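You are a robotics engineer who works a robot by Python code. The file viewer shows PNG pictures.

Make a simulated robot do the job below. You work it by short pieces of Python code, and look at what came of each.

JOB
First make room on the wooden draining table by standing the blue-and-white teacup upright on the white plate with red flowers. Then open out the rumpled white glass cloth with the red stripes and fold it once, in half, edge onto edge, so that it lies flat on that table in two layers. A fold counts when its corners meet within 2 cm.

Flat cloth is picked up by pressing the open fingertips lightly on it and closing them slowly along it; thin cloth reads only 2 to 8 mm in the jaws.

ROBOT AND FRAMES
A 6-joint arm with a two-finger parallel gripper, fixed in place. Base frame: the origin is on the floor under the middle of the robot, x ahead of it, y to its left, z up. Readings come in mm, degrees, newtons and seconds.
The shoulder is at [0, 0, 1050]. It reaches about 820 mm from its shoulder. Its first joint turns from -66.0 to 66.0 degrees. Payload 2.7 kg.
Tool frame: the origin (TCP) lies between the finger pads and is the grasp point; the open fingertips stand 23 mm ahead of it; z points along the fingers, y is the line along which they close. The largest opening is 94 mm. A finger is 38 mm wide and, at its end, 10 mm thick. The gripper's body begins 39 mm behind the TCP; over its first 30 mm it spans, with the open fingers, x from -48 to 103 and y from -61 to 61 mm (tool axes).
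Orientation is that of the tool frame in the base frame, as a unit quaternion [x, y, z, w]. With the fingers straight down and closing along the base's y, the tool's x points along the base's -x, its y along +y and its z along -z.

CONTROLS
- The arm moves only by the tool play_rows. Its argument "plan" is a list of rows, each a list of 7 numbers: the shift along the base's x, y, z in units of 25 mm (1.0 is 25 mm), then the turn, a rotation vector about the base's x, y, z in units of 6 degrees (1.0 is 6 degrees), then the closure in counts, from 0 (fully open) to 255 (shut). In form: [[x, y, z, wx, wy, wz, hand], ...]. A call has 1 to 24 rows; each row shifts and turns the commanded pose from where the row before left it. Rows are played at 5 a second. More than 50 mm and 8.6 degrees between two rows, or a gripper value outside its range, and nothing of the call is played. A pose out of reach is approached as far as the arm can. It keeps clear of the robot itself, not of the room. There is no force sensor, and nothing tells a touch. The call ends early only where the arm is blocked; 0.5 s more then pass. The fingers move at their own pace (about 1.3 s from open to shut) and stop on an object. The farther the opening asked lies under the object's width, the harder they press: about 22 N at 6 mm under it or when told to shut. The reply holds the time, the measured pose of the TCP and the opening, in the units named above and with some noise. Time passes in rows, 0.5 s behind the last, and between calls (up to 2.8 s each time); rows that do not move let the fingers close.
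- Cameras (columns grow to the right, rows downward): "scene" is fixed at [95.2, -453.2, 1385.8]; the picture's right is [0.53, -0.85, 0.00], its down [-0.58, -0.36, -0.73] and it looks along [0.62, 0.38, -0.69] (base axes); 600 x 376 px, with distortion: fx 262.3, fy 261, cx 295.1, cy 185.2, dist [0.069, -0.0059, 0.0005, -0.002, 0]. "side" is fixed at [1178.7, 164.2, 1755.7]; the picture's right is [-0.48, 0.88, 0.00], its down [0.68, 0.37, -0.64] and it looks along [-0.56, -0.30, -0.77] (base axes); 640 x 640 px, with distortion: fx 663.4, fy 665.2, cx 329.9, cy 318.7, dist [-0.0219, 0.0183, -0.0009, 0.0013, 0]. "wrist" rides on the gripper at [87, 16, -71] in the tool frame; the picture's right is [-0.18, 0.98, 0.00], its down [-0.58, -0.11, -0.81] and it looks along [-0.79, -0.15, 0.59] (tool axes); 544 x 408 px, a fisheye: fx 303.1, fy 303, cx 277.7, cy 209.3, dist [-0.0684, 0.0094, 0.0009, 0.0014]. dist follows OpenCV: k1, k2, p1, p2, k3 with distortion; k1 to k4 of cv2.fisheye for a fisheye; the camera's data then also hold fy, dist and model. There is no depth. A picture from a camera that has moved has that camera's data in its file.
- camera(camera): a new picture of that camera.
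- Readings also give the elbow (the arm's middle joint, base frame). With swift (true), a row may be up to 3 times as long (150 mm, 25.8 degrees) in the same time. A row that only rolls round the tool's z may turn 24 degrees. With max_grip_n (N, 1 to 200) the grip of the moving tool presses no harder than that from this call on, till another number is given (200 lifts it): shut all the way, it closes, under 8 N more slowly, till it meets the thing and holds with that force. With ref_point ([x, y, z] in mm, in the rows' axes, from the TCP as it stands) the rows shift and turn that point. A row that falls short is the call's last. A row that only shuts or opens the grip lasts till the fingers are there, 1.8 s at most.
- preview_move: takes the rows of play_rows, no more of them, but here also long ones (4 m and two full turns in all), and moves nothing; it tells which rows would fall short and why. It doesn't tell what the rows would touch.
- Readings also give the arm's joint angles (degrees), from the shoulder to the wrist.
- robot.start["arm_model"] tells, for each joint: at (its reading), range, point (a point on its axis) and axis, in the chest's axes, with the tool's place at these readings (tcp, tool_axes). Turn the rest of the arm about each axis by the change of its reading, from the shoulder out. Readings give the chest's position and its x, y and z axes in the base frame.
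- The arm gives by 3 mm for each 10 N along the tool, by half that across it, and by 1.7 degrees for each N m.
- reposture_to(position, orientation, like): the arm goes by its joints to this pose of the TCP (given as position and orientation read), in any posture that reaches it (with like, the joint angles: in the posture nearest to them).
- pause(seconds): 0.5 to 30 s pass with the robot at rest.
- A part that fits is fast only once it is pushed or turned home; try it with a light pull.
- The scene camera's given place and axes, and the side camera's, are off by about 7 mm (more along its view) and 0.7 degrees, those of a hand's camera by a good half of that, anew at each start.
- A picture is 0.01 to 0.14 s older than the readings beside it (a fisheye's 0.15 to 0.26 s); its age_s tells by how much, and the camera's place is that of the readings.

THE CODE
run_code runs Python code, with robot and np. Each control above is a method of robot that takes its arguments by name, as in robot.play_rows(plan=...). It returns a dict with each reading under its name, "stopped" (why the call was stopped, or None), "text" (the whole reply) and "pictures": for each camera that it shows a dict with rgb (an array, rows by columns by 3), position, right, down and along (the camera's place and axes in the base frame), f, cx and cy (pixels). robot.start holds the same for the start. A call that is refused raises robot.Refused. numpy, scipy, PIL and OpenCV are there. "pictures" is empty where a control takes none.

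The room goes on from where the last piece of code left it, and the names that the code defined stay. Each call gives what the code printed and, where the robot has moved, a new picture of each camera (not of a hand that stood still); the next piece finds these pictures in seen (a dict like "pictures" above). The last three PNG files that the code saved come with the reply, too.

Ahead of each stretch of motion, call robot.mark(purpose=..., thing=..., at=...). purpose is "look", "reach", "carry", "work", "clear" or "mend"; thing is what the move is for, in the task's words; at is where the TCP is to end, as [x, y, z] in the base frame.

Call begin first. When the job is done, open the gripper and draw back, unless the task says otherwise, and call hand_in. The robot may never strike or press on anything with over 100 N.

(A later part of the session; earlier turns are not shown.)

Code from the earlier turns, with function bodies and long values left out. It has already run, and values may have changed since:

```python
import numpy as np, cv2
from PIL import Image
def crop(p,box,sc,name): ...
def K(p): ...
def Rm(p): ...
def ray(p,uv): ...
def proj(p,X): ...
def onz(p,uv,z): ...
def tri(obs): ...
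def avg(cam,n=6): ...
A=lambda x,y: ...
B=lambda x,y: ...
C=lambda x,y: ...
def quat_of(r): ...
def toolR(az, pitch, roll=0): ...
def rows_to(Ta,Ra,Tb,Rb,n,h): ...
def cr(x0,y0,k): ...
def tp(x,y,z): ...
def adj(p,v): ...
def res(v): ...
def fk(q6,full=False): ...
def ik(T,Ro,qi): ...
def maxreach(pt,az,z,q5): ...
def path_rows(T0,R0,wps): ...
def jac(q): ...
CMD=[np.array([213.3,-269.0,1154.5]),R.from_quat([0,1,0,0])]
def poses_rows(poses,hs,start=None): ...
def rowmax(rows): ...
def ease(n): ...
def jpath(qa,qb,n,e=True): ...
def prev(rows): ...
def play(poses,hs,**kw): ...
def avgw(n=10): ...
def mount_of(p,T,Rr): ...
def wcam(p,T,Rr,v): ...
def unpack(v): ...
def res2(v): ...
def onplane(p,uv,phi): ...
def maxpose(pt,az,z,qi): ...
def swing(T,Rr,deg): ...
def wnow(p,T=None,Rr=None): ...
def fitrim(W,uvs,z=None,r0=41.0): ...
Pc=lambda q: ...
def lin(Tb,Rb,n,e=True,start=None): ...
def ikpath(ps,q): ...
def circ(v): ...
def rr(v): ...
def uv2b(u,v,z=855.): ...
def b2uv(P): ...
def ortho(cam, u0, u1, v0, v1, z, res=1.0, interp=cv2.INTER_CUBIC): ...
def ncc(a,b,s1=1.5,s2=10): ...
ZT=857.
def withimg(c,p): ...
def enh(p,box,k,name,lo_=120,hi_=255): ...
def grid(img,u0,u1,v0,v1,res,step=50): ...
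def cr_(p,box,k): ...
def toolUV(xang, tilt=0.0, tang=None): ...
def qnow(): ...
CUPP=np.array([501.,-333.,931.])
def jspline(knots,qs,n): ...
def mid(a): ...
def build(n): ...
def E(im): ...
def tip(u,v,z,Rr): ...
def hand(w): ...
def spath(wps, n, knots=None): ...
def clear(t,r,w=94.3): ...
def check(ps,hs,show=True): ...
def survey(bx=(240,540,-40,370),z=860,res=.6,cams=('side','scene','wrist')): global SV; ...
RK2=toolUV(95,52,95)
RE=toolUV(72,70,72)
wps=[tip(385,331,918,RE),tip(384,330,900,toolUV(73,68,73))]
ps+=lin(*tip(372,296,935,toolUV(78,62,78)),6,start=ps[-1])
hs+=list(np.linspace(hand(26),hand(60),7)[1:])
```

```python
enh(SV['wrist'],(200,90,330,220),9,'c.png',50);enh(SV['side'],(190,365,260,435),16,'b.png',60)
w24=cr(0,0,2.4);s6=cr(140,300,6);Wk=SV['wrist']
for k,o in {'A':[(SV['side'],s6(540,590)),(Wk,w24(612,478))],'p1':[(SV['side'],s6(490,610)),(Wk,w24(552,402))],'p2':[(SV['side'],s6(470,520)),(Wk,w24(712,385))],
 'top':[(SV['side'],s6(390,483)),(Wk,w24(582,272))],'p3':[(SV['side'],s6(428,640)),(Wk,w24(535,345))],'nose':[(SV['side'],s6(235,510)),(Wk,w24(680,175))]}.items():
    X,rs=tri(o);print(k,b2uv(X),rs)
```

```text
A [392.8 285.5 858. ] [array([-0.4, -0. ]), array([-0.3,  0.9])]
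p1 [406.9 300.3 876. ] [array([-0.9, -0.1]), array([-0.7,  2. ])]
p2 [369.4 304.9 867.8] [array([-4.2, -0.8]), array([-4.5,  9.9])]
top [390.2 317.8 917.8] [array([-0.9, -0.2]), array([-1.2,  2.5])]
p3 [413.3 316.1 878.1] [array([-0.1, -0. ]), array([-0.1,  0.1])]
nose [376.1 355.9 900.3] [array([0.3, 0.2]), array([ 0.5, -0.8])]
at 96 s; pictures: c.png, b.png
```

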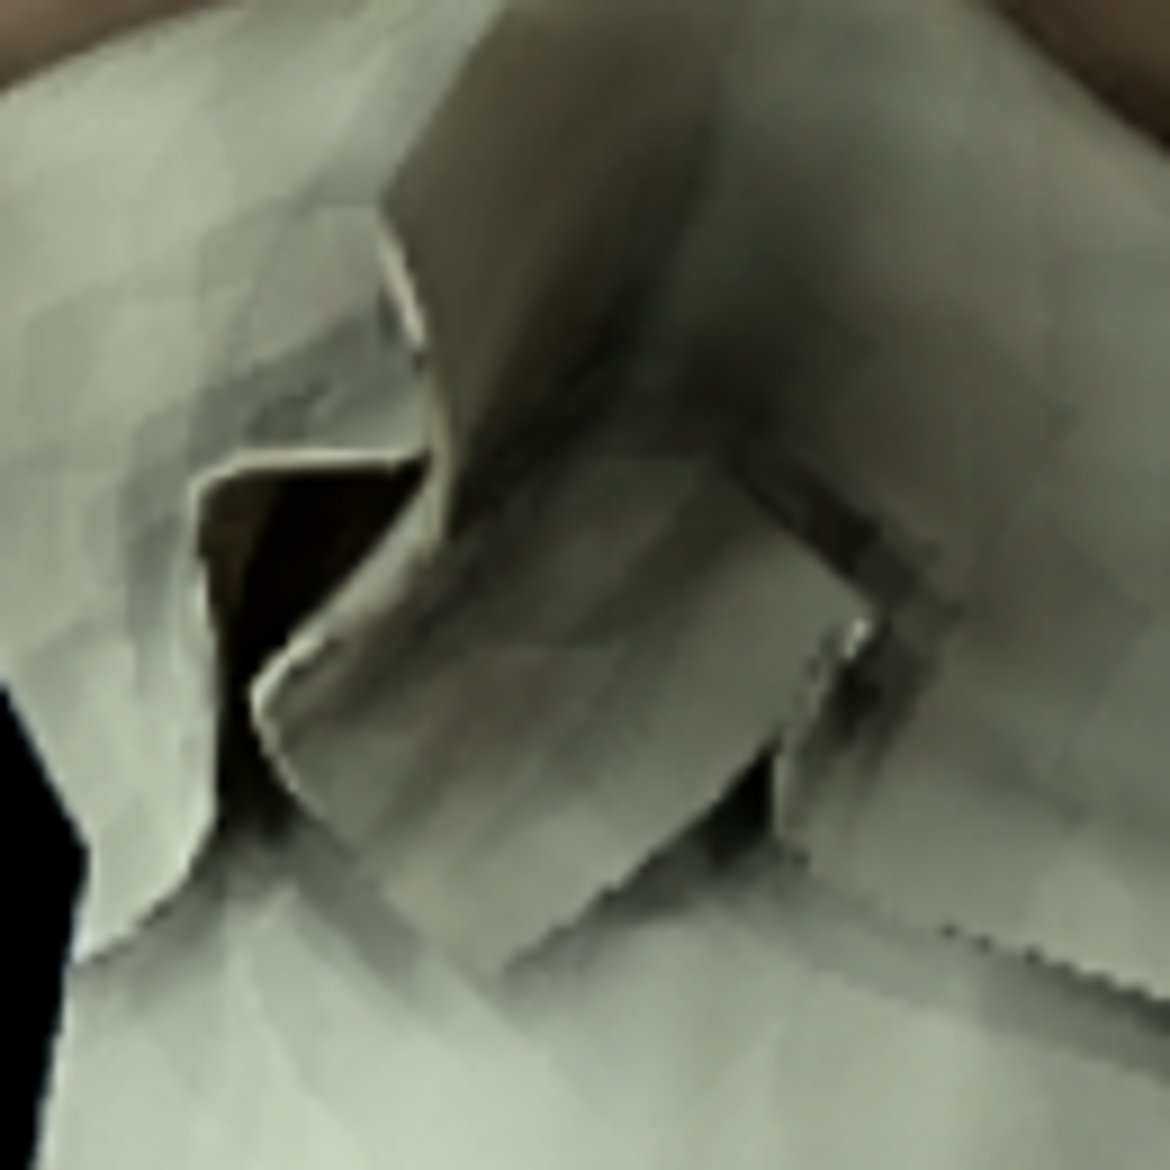

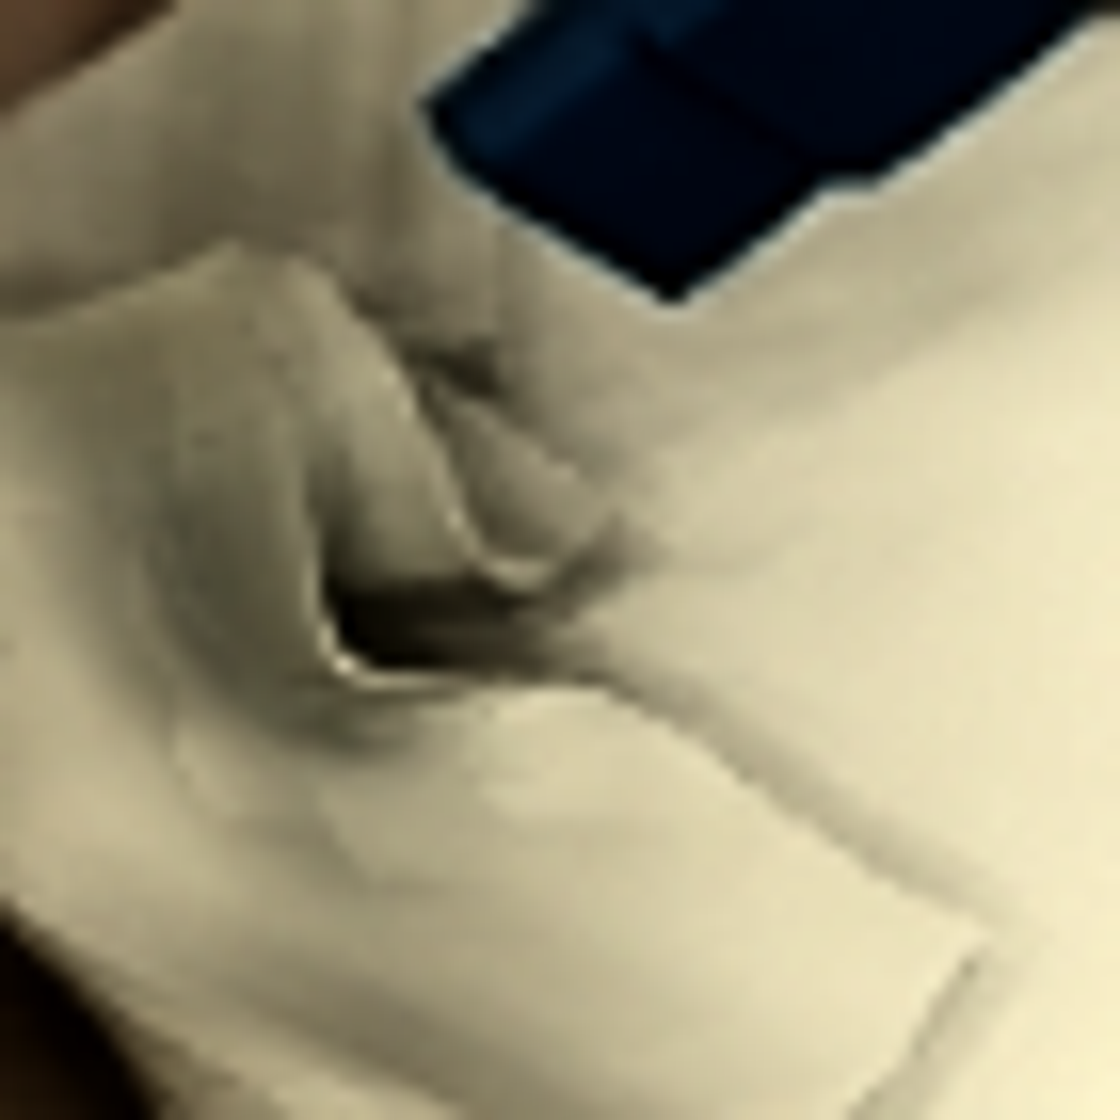

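```python
w9=cr(200,90,9)
for z in(866,874,882): print(z,b2uv(onz(Wk,[w9(*q) for q in((870,620),(720,460),(780,830),(490,985),(1000,955))],z))[:,:2].round().tolist())
def armclear(q):
    t,r,J=fk(q,True);el=J[2];wc=J[4]
    fa=J[3];ax=None
    # forearm axis: from joint-5 point toward the wrist, without the sideways offset
    d=fk(q+[0,0,0,90,0,0],True)[2][4]+fk(q+[0,0,0,-90,0,0],True)[2][4];end=d/2
    P=np.vstack([np.linspace(fa,end,12),np.linspace(end,wc,4),np.linspace(wc,t-r.apply([0,0,85]),5)])
    dd=np.hypot(*(P-CUPP)[:,:2].T)
    return round(np.hypot(np.maximum(dd-43,0),np.maximum(P[:,2]-931,0)).min()-45),round(P[:,2].min()-45-ZT)
def check(ps,hs,show=True):
    if np.isscalar(hs): hs=[hs]*len(ps)
    out=ikpath(ps,qnow());rows=poses_rows(ps,hs)
    cl=[clear(t,r,94.3*(1-h/255))+armclear(o[0]) for (t,r),o,h in zip(ps,out,hs)]
    if show:
        for (t,r),(q,e,d),c in zip(ps,out,cl): print(b2uv(t+r.apply([0,0,23])),q,round(e,1),round(d,2),c)
    m=rowmax(rows);t_=prev(rows[:24]);print(np.round(m,1),t_,'min clear (tips, body, cup, arm-cup, arm-table)',np.min(cl,0))
    return t_.startswith('every') and m[0]<50 and m[1]<8.6
def corner(u,v,z,Rr): return uv2b(u,v,z)-Rr.apply([-19,0,23]),Rr
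RA_=toolUV(73,62,73)
ps=spath([corner(377,294,893,RA_),corner(379,303,866,RA_)],7,[0,.5,1]);hs=list(np.linspace(hand(60),hand(30),5)[1:])+[hand(30)]*3
check(ps,hs)
```

```text
866 [[368.0, 313.0], [380.0, 324.0], [372.0, 298.0], [391.0, 285.0], [356.0, 290.0]]
874 [[367.0, 311.0], [378.0, 321.0], [371.0, 296.0], [389.0, 284.0], [356.0, 289.0]]
882 [[366.0, 308.0], [377.0, 319.0], [370.0, 294.0], [387.0, 283.0], [355.0, 288.0]]
[374.6 297.8 928. ] [  18.7   69.1   54.6 -115.5   12.   -58.2] 0.0 1.17 (54.2, 61.0, 90, 78, 77)
[376.9 299.7 920.8] [  19.4   70.4   53.1 -120.5   10.1  -54.5] 0.0 1.01 (47.0, 53.8, 89, 70, 70)
[378.8 301.6 913.5] [  19.8   71.9   51.3 -123.4    8.9  -52.3] 0.0 0.91 (39.7, 46.5, 90, 64, 62)
[380.2 303.6 906. ] [  19.8   73.5   49.5 -122.9    8.7  -52.9] 0.0 0.86 (32.3, 39.0, 91, 62, 55)
[381.1 306.  898.4] [  19.7   75.2   47.6 -121.4    8.7  -54.4] 0.0 0.81 (24.7, 31.4, 92, 60, 47)
[381.5 308.7 890.7] [  19.6   77.    45.5 -119.4    8.5  -56.3] 0.0 0.75 (16.9, 23.7, 94, 60, 39)
[381.6 311.5 882.8] [  19.6   79.    43.1 -116.9    8.4  -58.9] 0.0 0.68 (9.0, 15.8, 95, 59, 31)
[8.4 2.1] every row is in reach min clear (tips, body, cup, arm-cup, arm-table) [ 9.  15.8 89.  59.  31. ]
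at 96 s; pictures: scene, wrist, side
```

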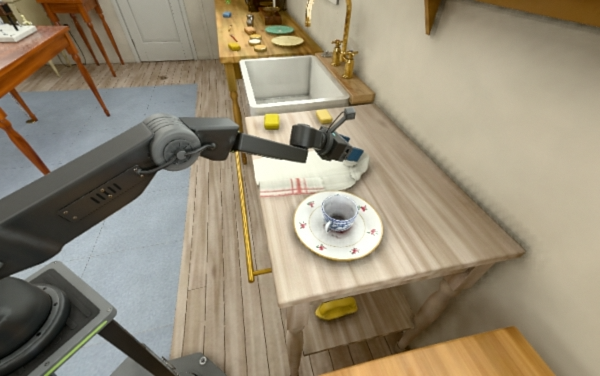

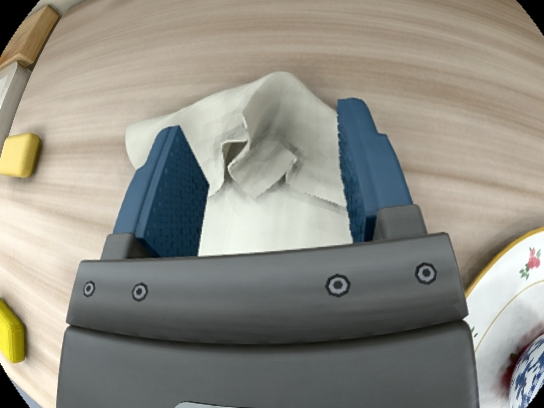

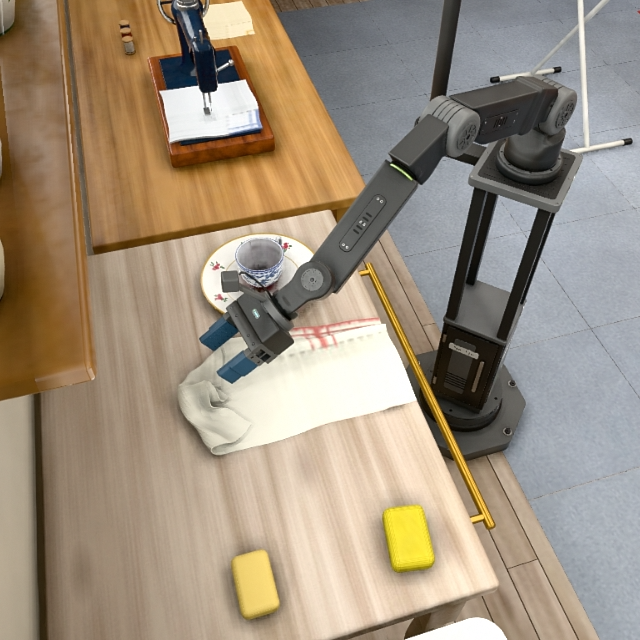

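```python
ps=spath([corner(370,298,893,RA_),corner(372,306,866,RA_)],7,[0,.5,1]);hs=list(np.linspace(hand(60),hand(36),5)[1:])+[hand(36)]*3
for w in(22,10,0): ps.append(ps[-1]);hs.append(hand(w))
if check(ps,hs,False):
    robot.mark(purpose='reach',thing="glass cloth (far corner on the red side)",at=[float(x) for x in ps[-1][0]])
    r=play(ps,hs)
    survey((240,540,160,440));enh(SV['wrist'],(100,0,460,270),3.5,'c.png',50);enh(SV['side'],(160,320,300,470),7,'b.png',40)
```

```text
[8.2 2.1] every row is in reach min clear (tips, body, cup, arm-cup, arm-table) [ 9.  15.8 85.  50.  31. ]
t 103.9 pos [729.4, -268.2, 892.0] err [-1.4  0.2 -1.6] [-0.1 -0.3 -0. ] w 2.9 q [20.6, 78.7, 0.0, 43.5, -122.0, 7.8, -54.2] stopped None
at 104 s; pictures: scene, wrist, side, a.png, c.png, b.png
```

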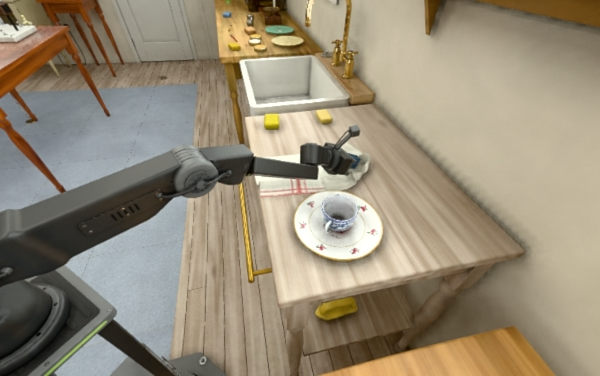

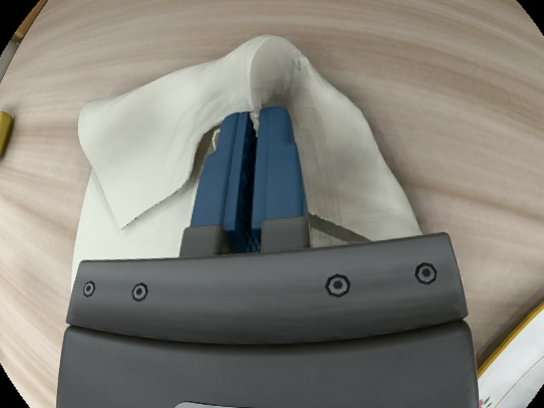

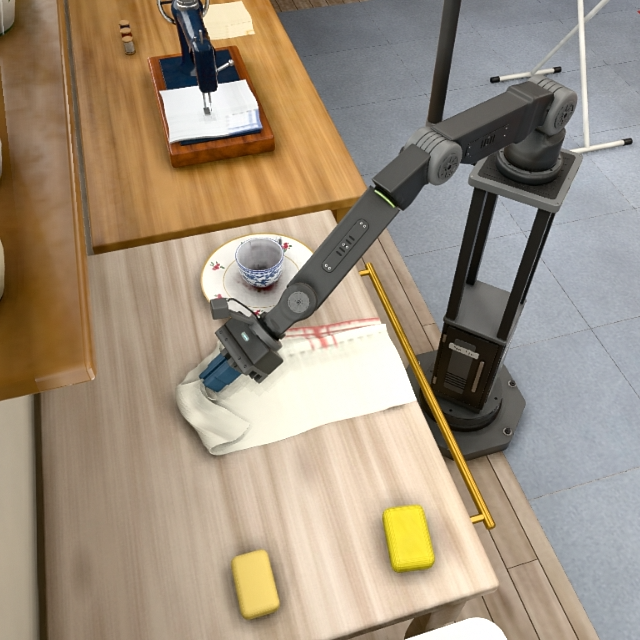

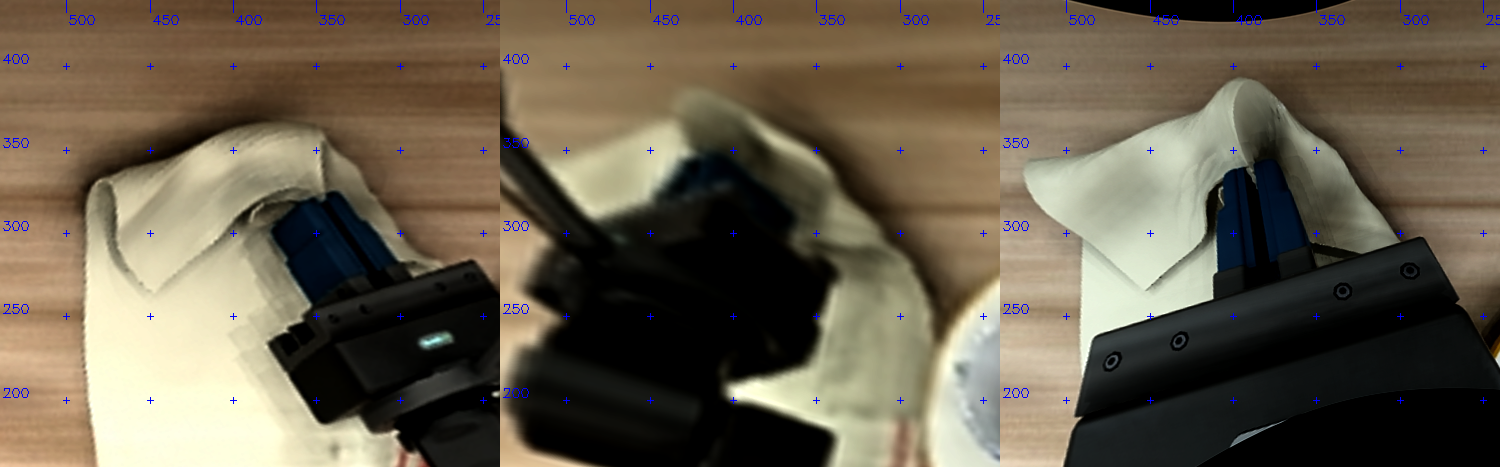

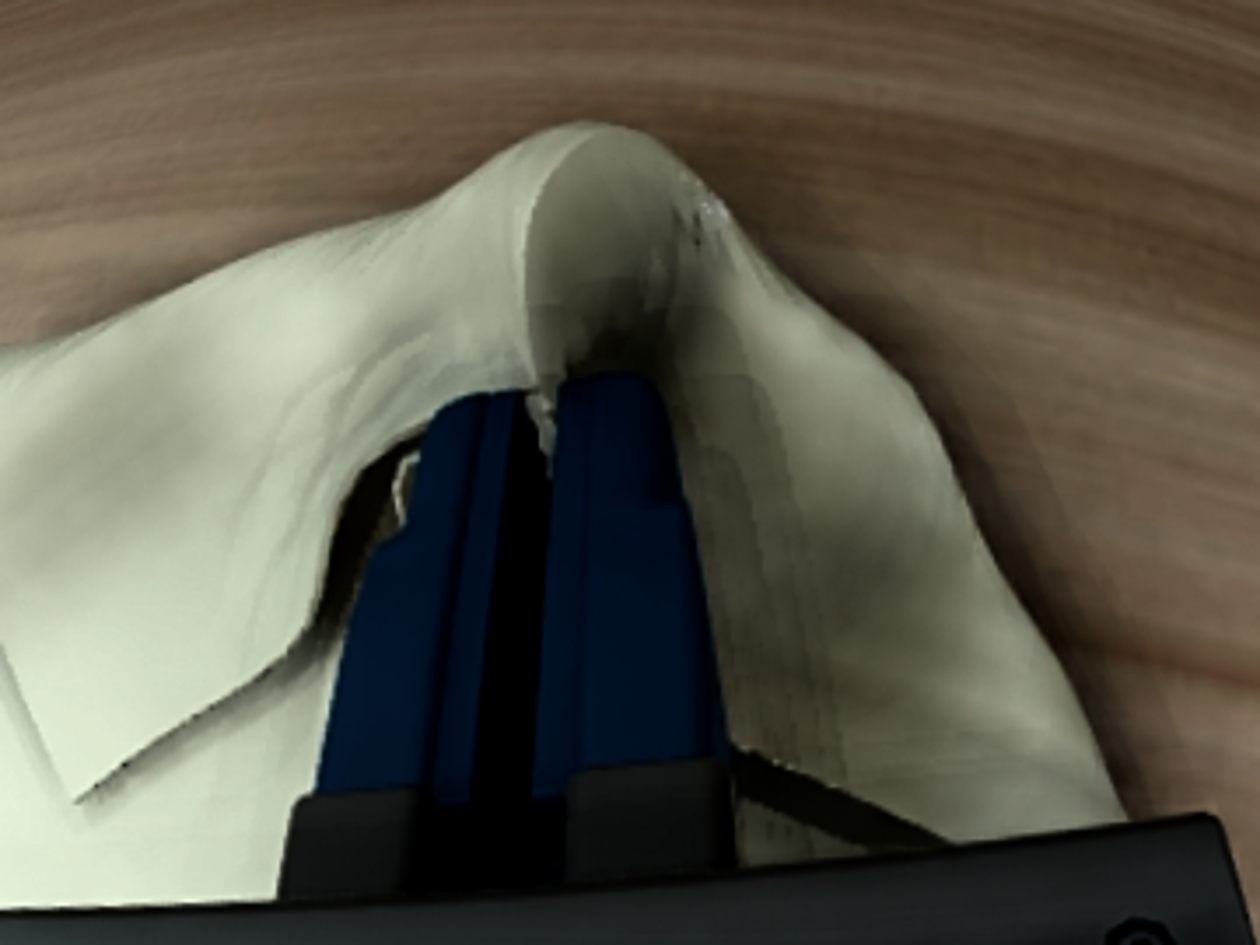

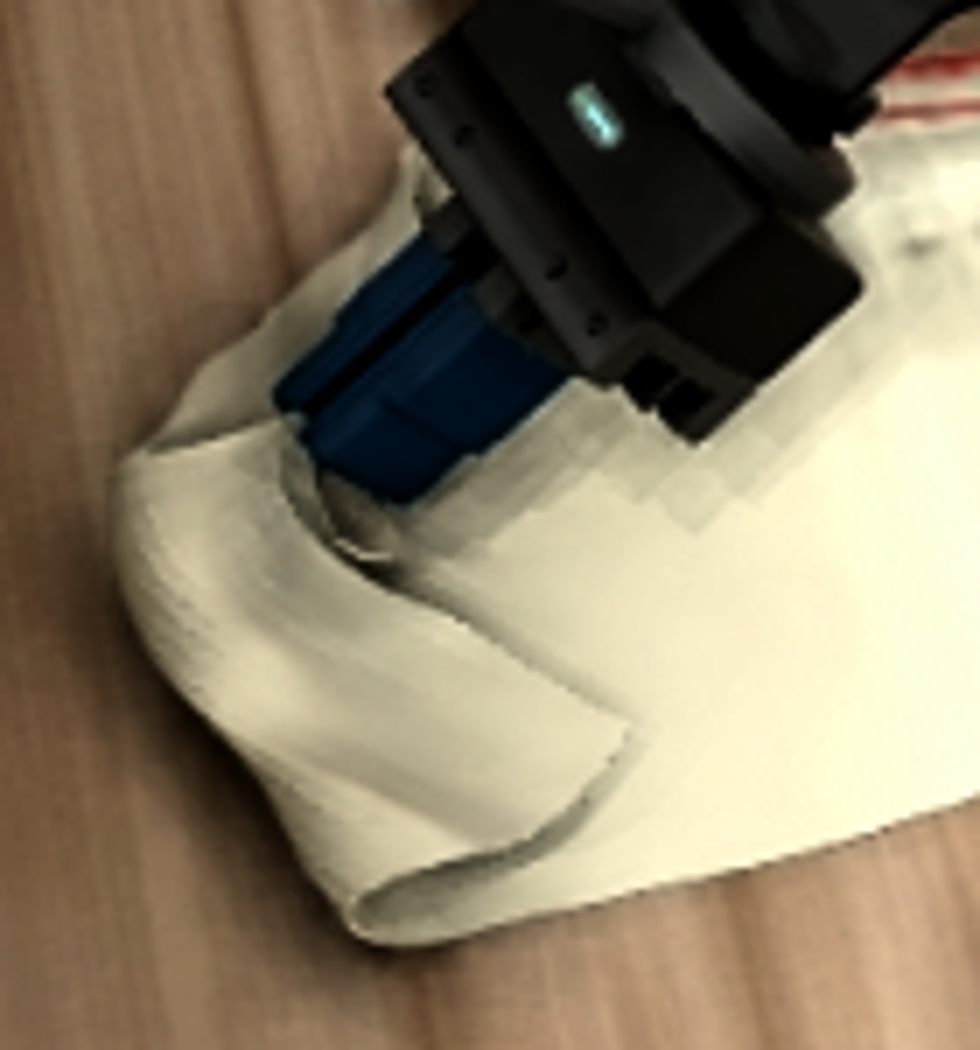

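```python
ps=spath([corner(366,312,890,toolUV(74,64,74)),corner(348,328,912,toolUV(77,68,77))],8,[0,.45,1])
if check(ps,255,False):
    robot.mark(purpose='work',thing="glass cloth (turn the far corner out)",at=[float(x) for x in corner(305,358,890,toolUV(84,70,84))[0]])
    r=play(ps,255)
    survey((240,540,160,440));enh(SV['scene'],(300,120,390,200),12,'c.png',50);enh(SV['side'],(150,300,300,470),6,'b.png',40)
```

```text
[7.7 1.4] every row is in reach min clear (tips, body, cup, arm-cup, arm-table) [16.3 22.5 79.  38.  38. ]
t 105.9 pos [727.6, -298.1, 937.5] err [ 0.2  0.7 -0.7] [ 0.1  0.1 -0.2] w 2.9 q [22.5, 75.6, 0.0, 43.8, -127.9, 11.4, -47.8] stopped None
at 106 s; pictures: scene, wrist, side, a.png, c.png, b.png
```

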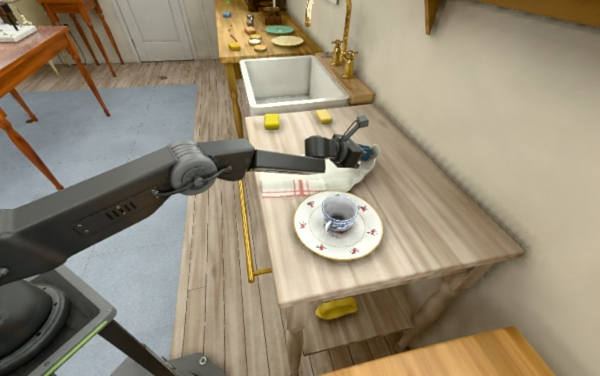

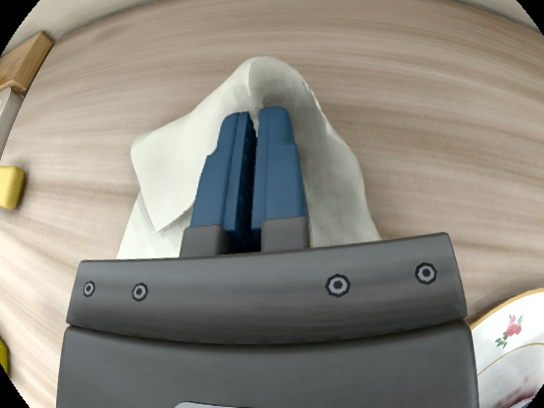

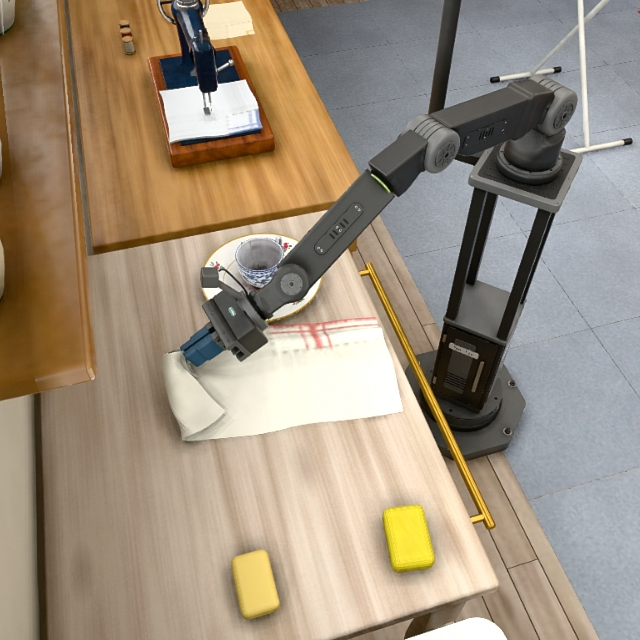

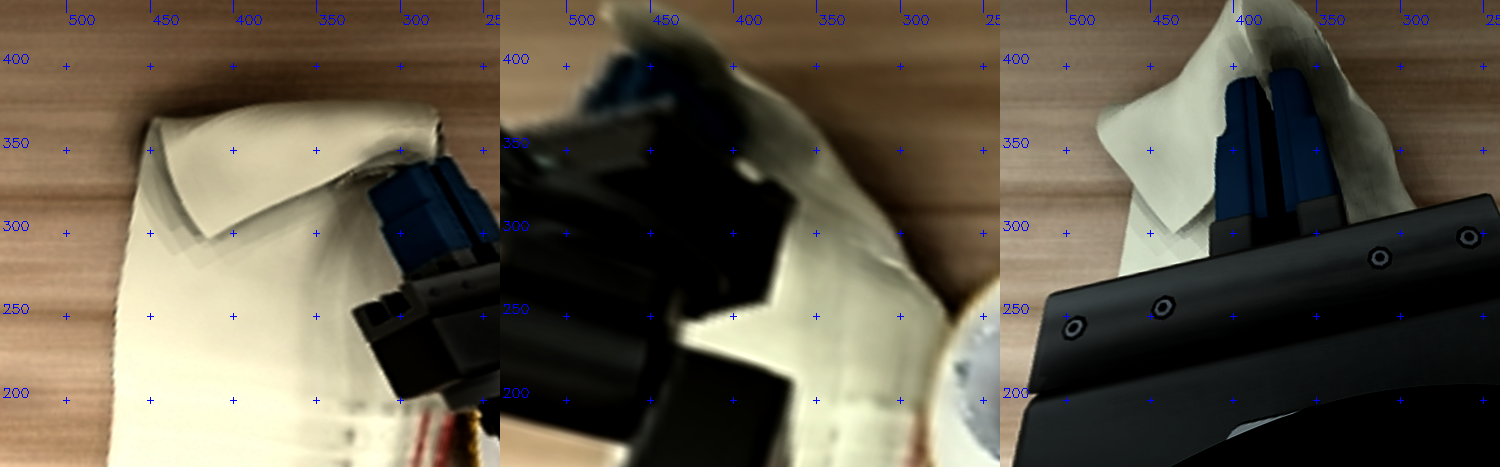

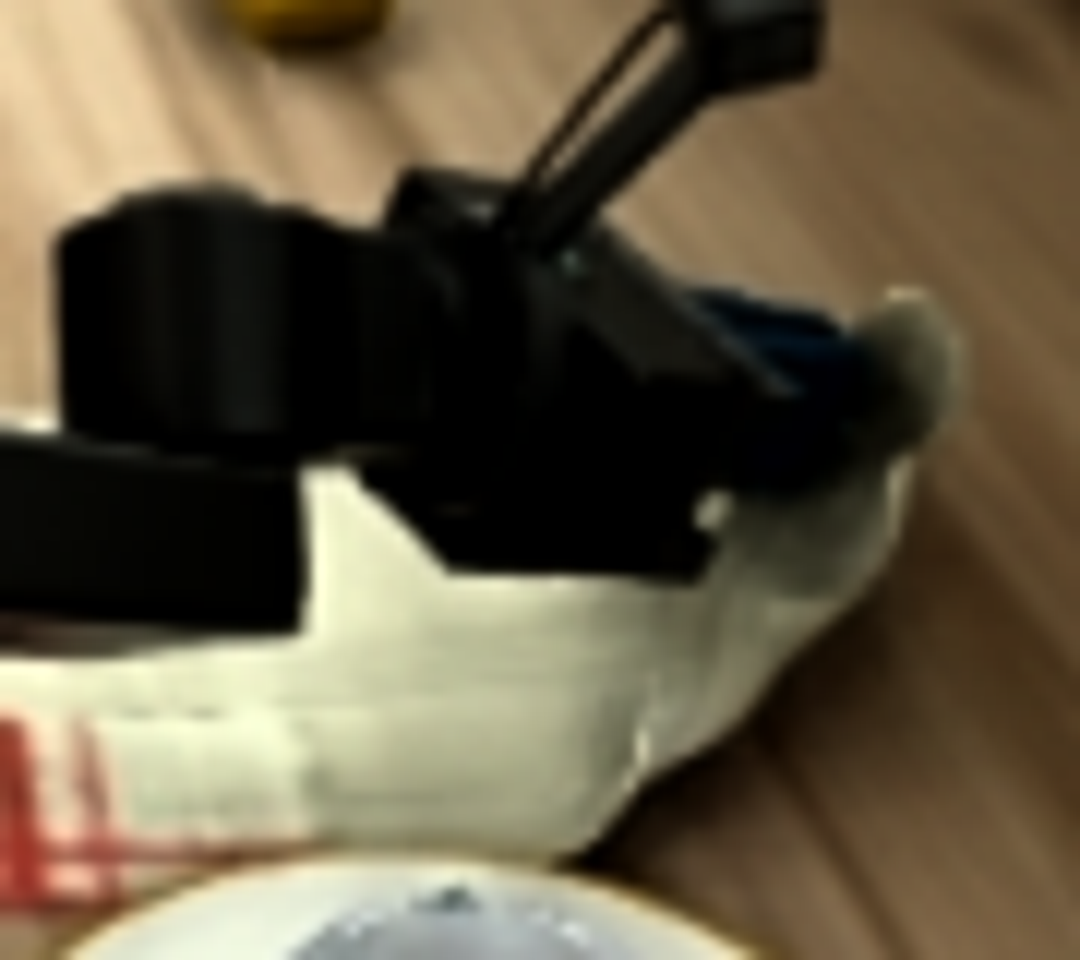

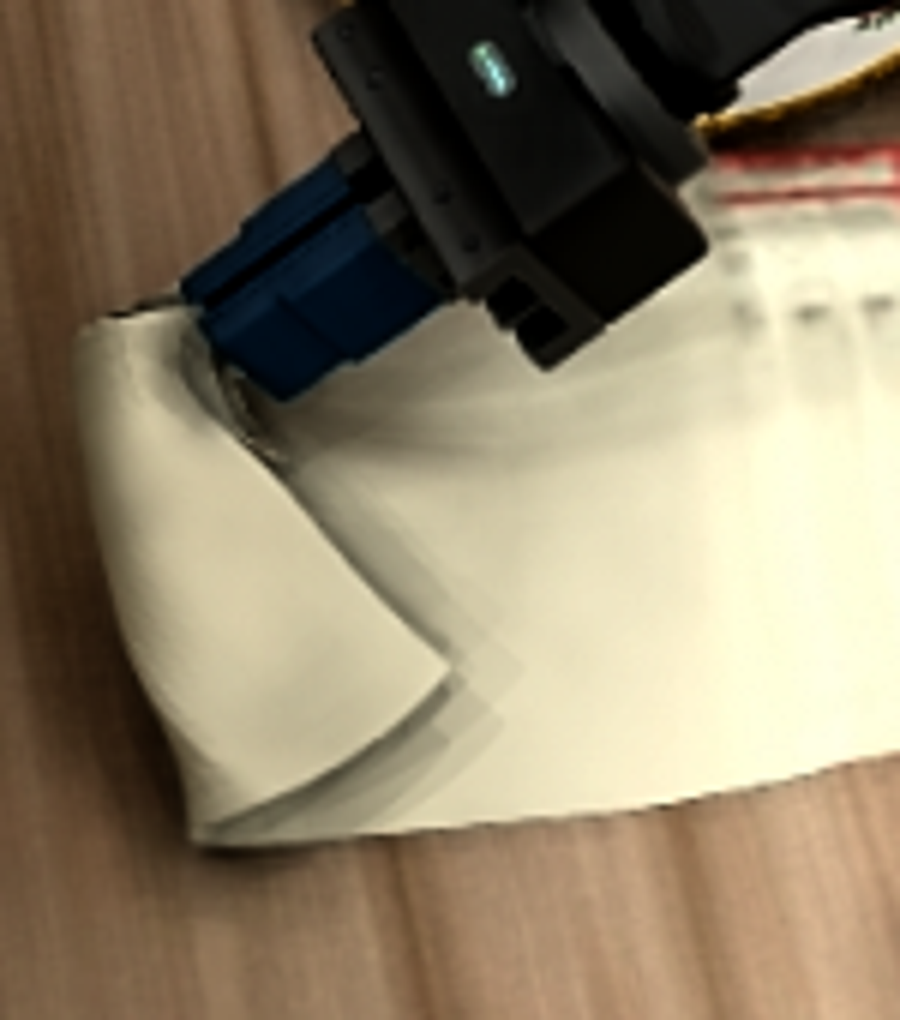

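```python
ps=spath([corner(368,316,890,toolUV(74,65,74)),corner(388,306,873,toolUV(72,63,72))],8,[0,.5,1]);hs=[255]*8
ps+=[ps[-1]];hs+=[hand(30)]
RS=toolUV(90,20,90)
p2=[corner(388,285,900,toolUV(75,58,75)),corner(396,205,915,toolUV(85,38,85)),corner(404,142,885,RS)]
sv=list(CMD);CMD[0],CMD[1]=ps[-1];pp=spath(p2,14,[0,.25,.65,1]);CMD[0],CMD[1]=sv
if check(ps+pp,hs+list(np.linspace(hand(30),hand(80),15)[1:]),False):
    robot.mark(purpose='mend',thing="glass cloth (put its far end back and let go)",at=[float(x) for x in ps[-1][0]])
    r=play(ps,hs)
    robot.mark(purpose='reach',thing="glass cloth (to slide it toward me)",at=[float(x) for x in corner(404,135,859,RS)[0]])
    r=play(pp,list(np.linspace(hand(30),hand(80),15)[1:]))
    survey((240,540,-30,410));enh(SV['side'],(150,290,430,470),4.5,'b.png',40)
```

```text
[14.7  4.5] every row is in reach min clear (tips, body, cup, arm-cup, arm-table) [16.  21.5 81.  39.  37. ]
t 108.7 pos [741.0, -255.8, 899.8] err [-0.6  1.3 -0.6] [ 0.1 -0.2  0.1] w 30.6 q [19.2, 79.9, 0.0, 40.6, -117.0, 7.7, -59.2] stopped None
t 112.0 pos [654.1, -141.8, 913.0] err [-0.7  0.3 -0.1] [-0.1 -0.4 -0. ] w 79.3 q [5.0, 66.5, 0.0, 44.7, -15.9, 53.9, -132.1] stopped None
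at 112 s; pictures: scene, wrist, side, a.png, b.png
```

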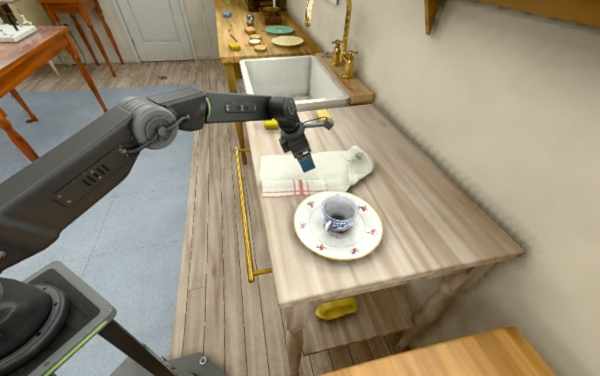

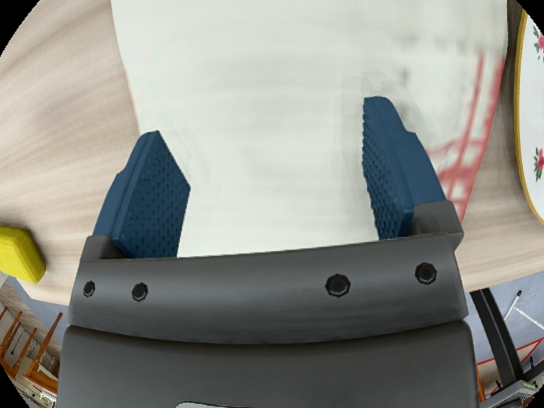

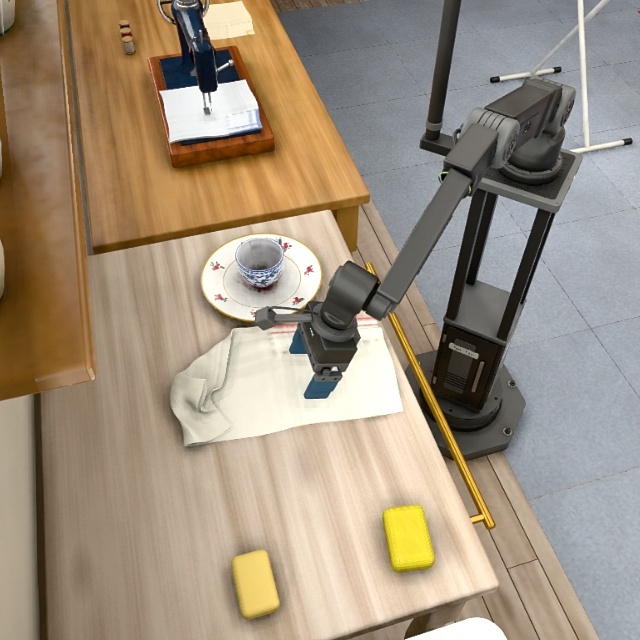

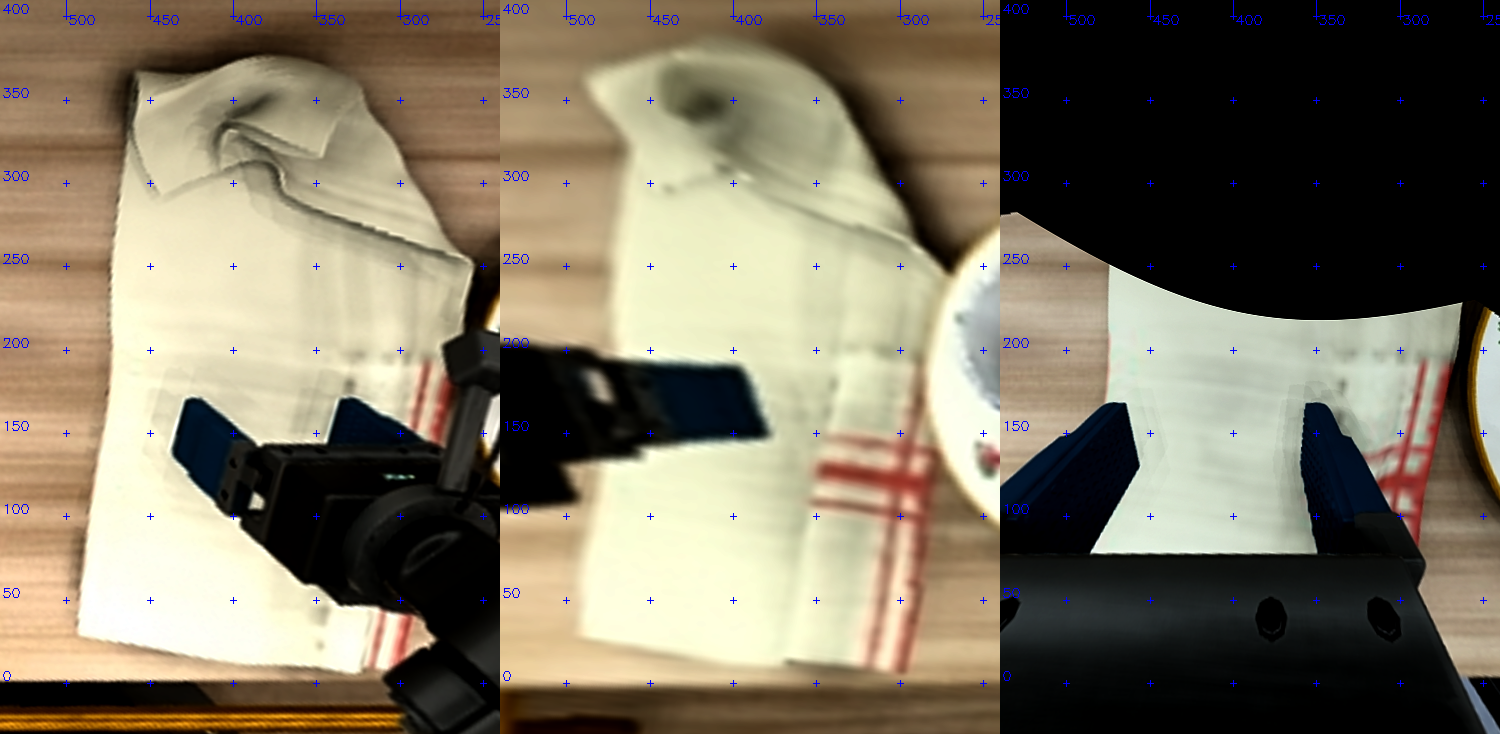

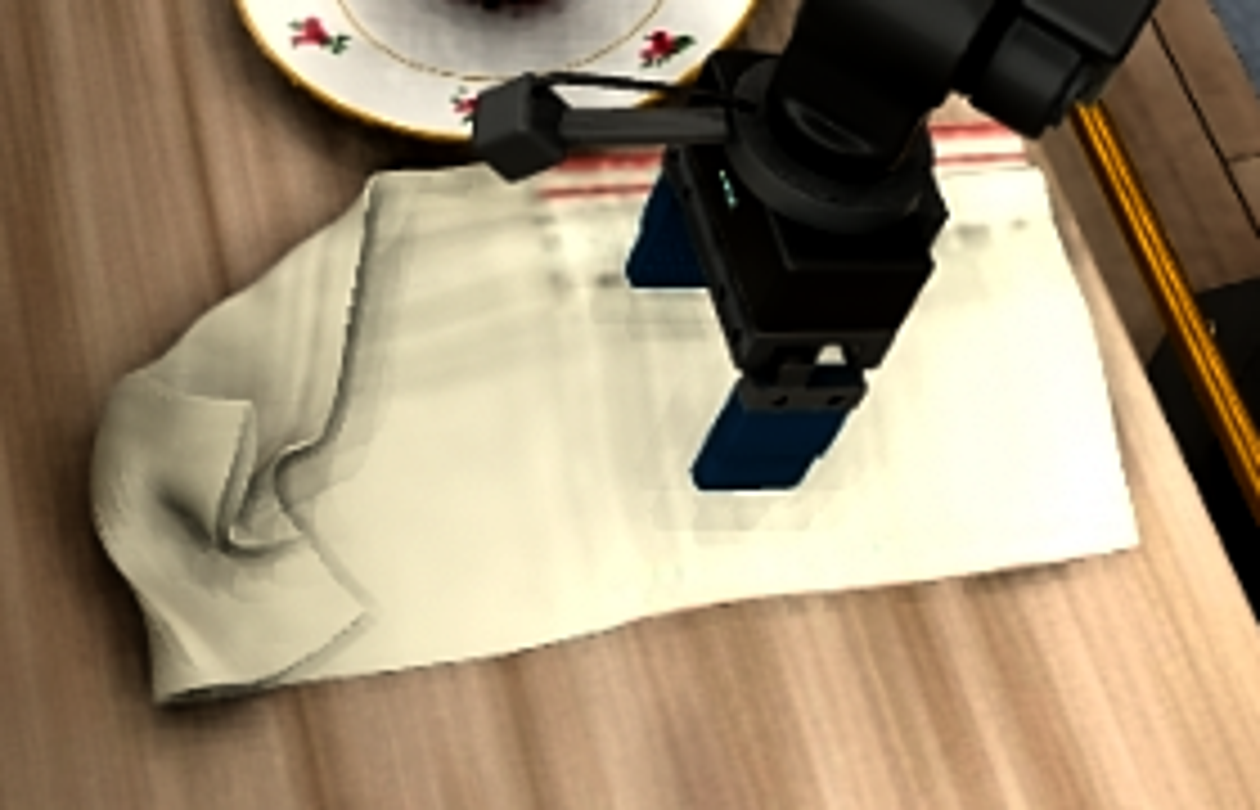

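```python
import inspect
survey(bx=(200,560,-60,440),z=861)
print(CMD)
```

```text
[array([ 654.8, -142.1,  913.1]), Rotation.from_matrix(array([[ 0.7, -0.7,  0.2],
                            [-0.7, -0.7, -0.2],
                            [ 0.3,  0. , -0.9]]))]
at 112 s; pictures: a.png
```

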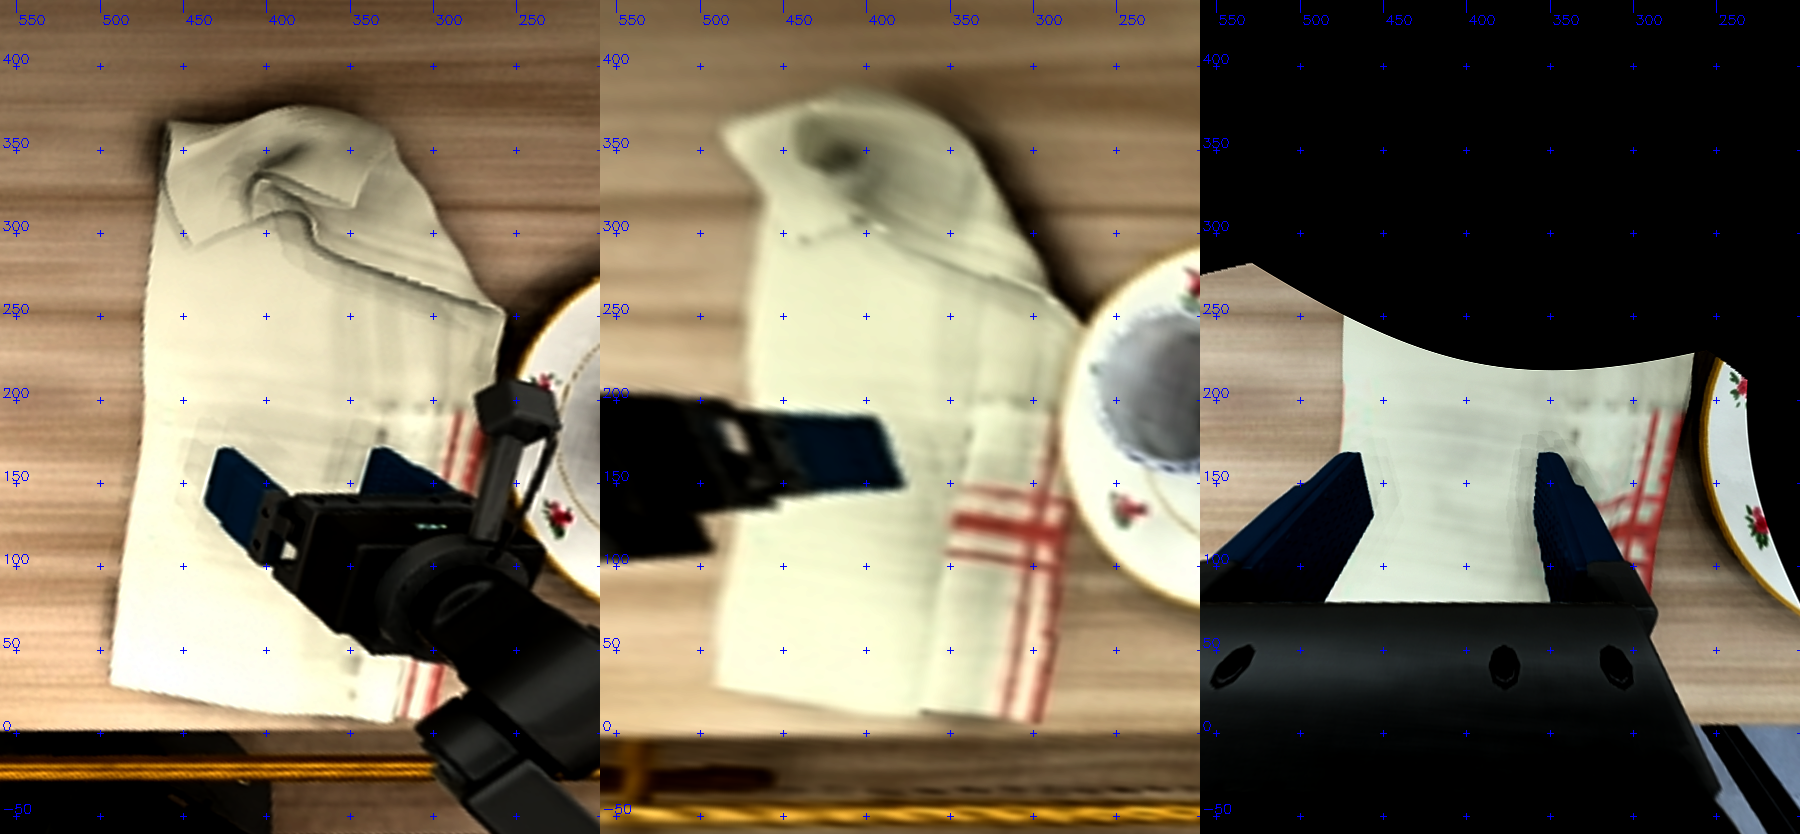

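```python
Image.fromarray(SV['side']['rgb'].astype(np.uint8)).resize((1280,1280),Image.LANCZOS).save('b.png')
Image.fromarray(SV['scene']['rgb'].astype(np.uint8)).resize((1500,940),Image.LANCZOS).save('c.png')
Image.fromarray(SV['wrist']['rgb'].astype(np.uint8)).resize((1088,816),Image.LANCZOS).save('d.png')
```

```text
at 112 s; pictures: b.png, c.png, d.png
```

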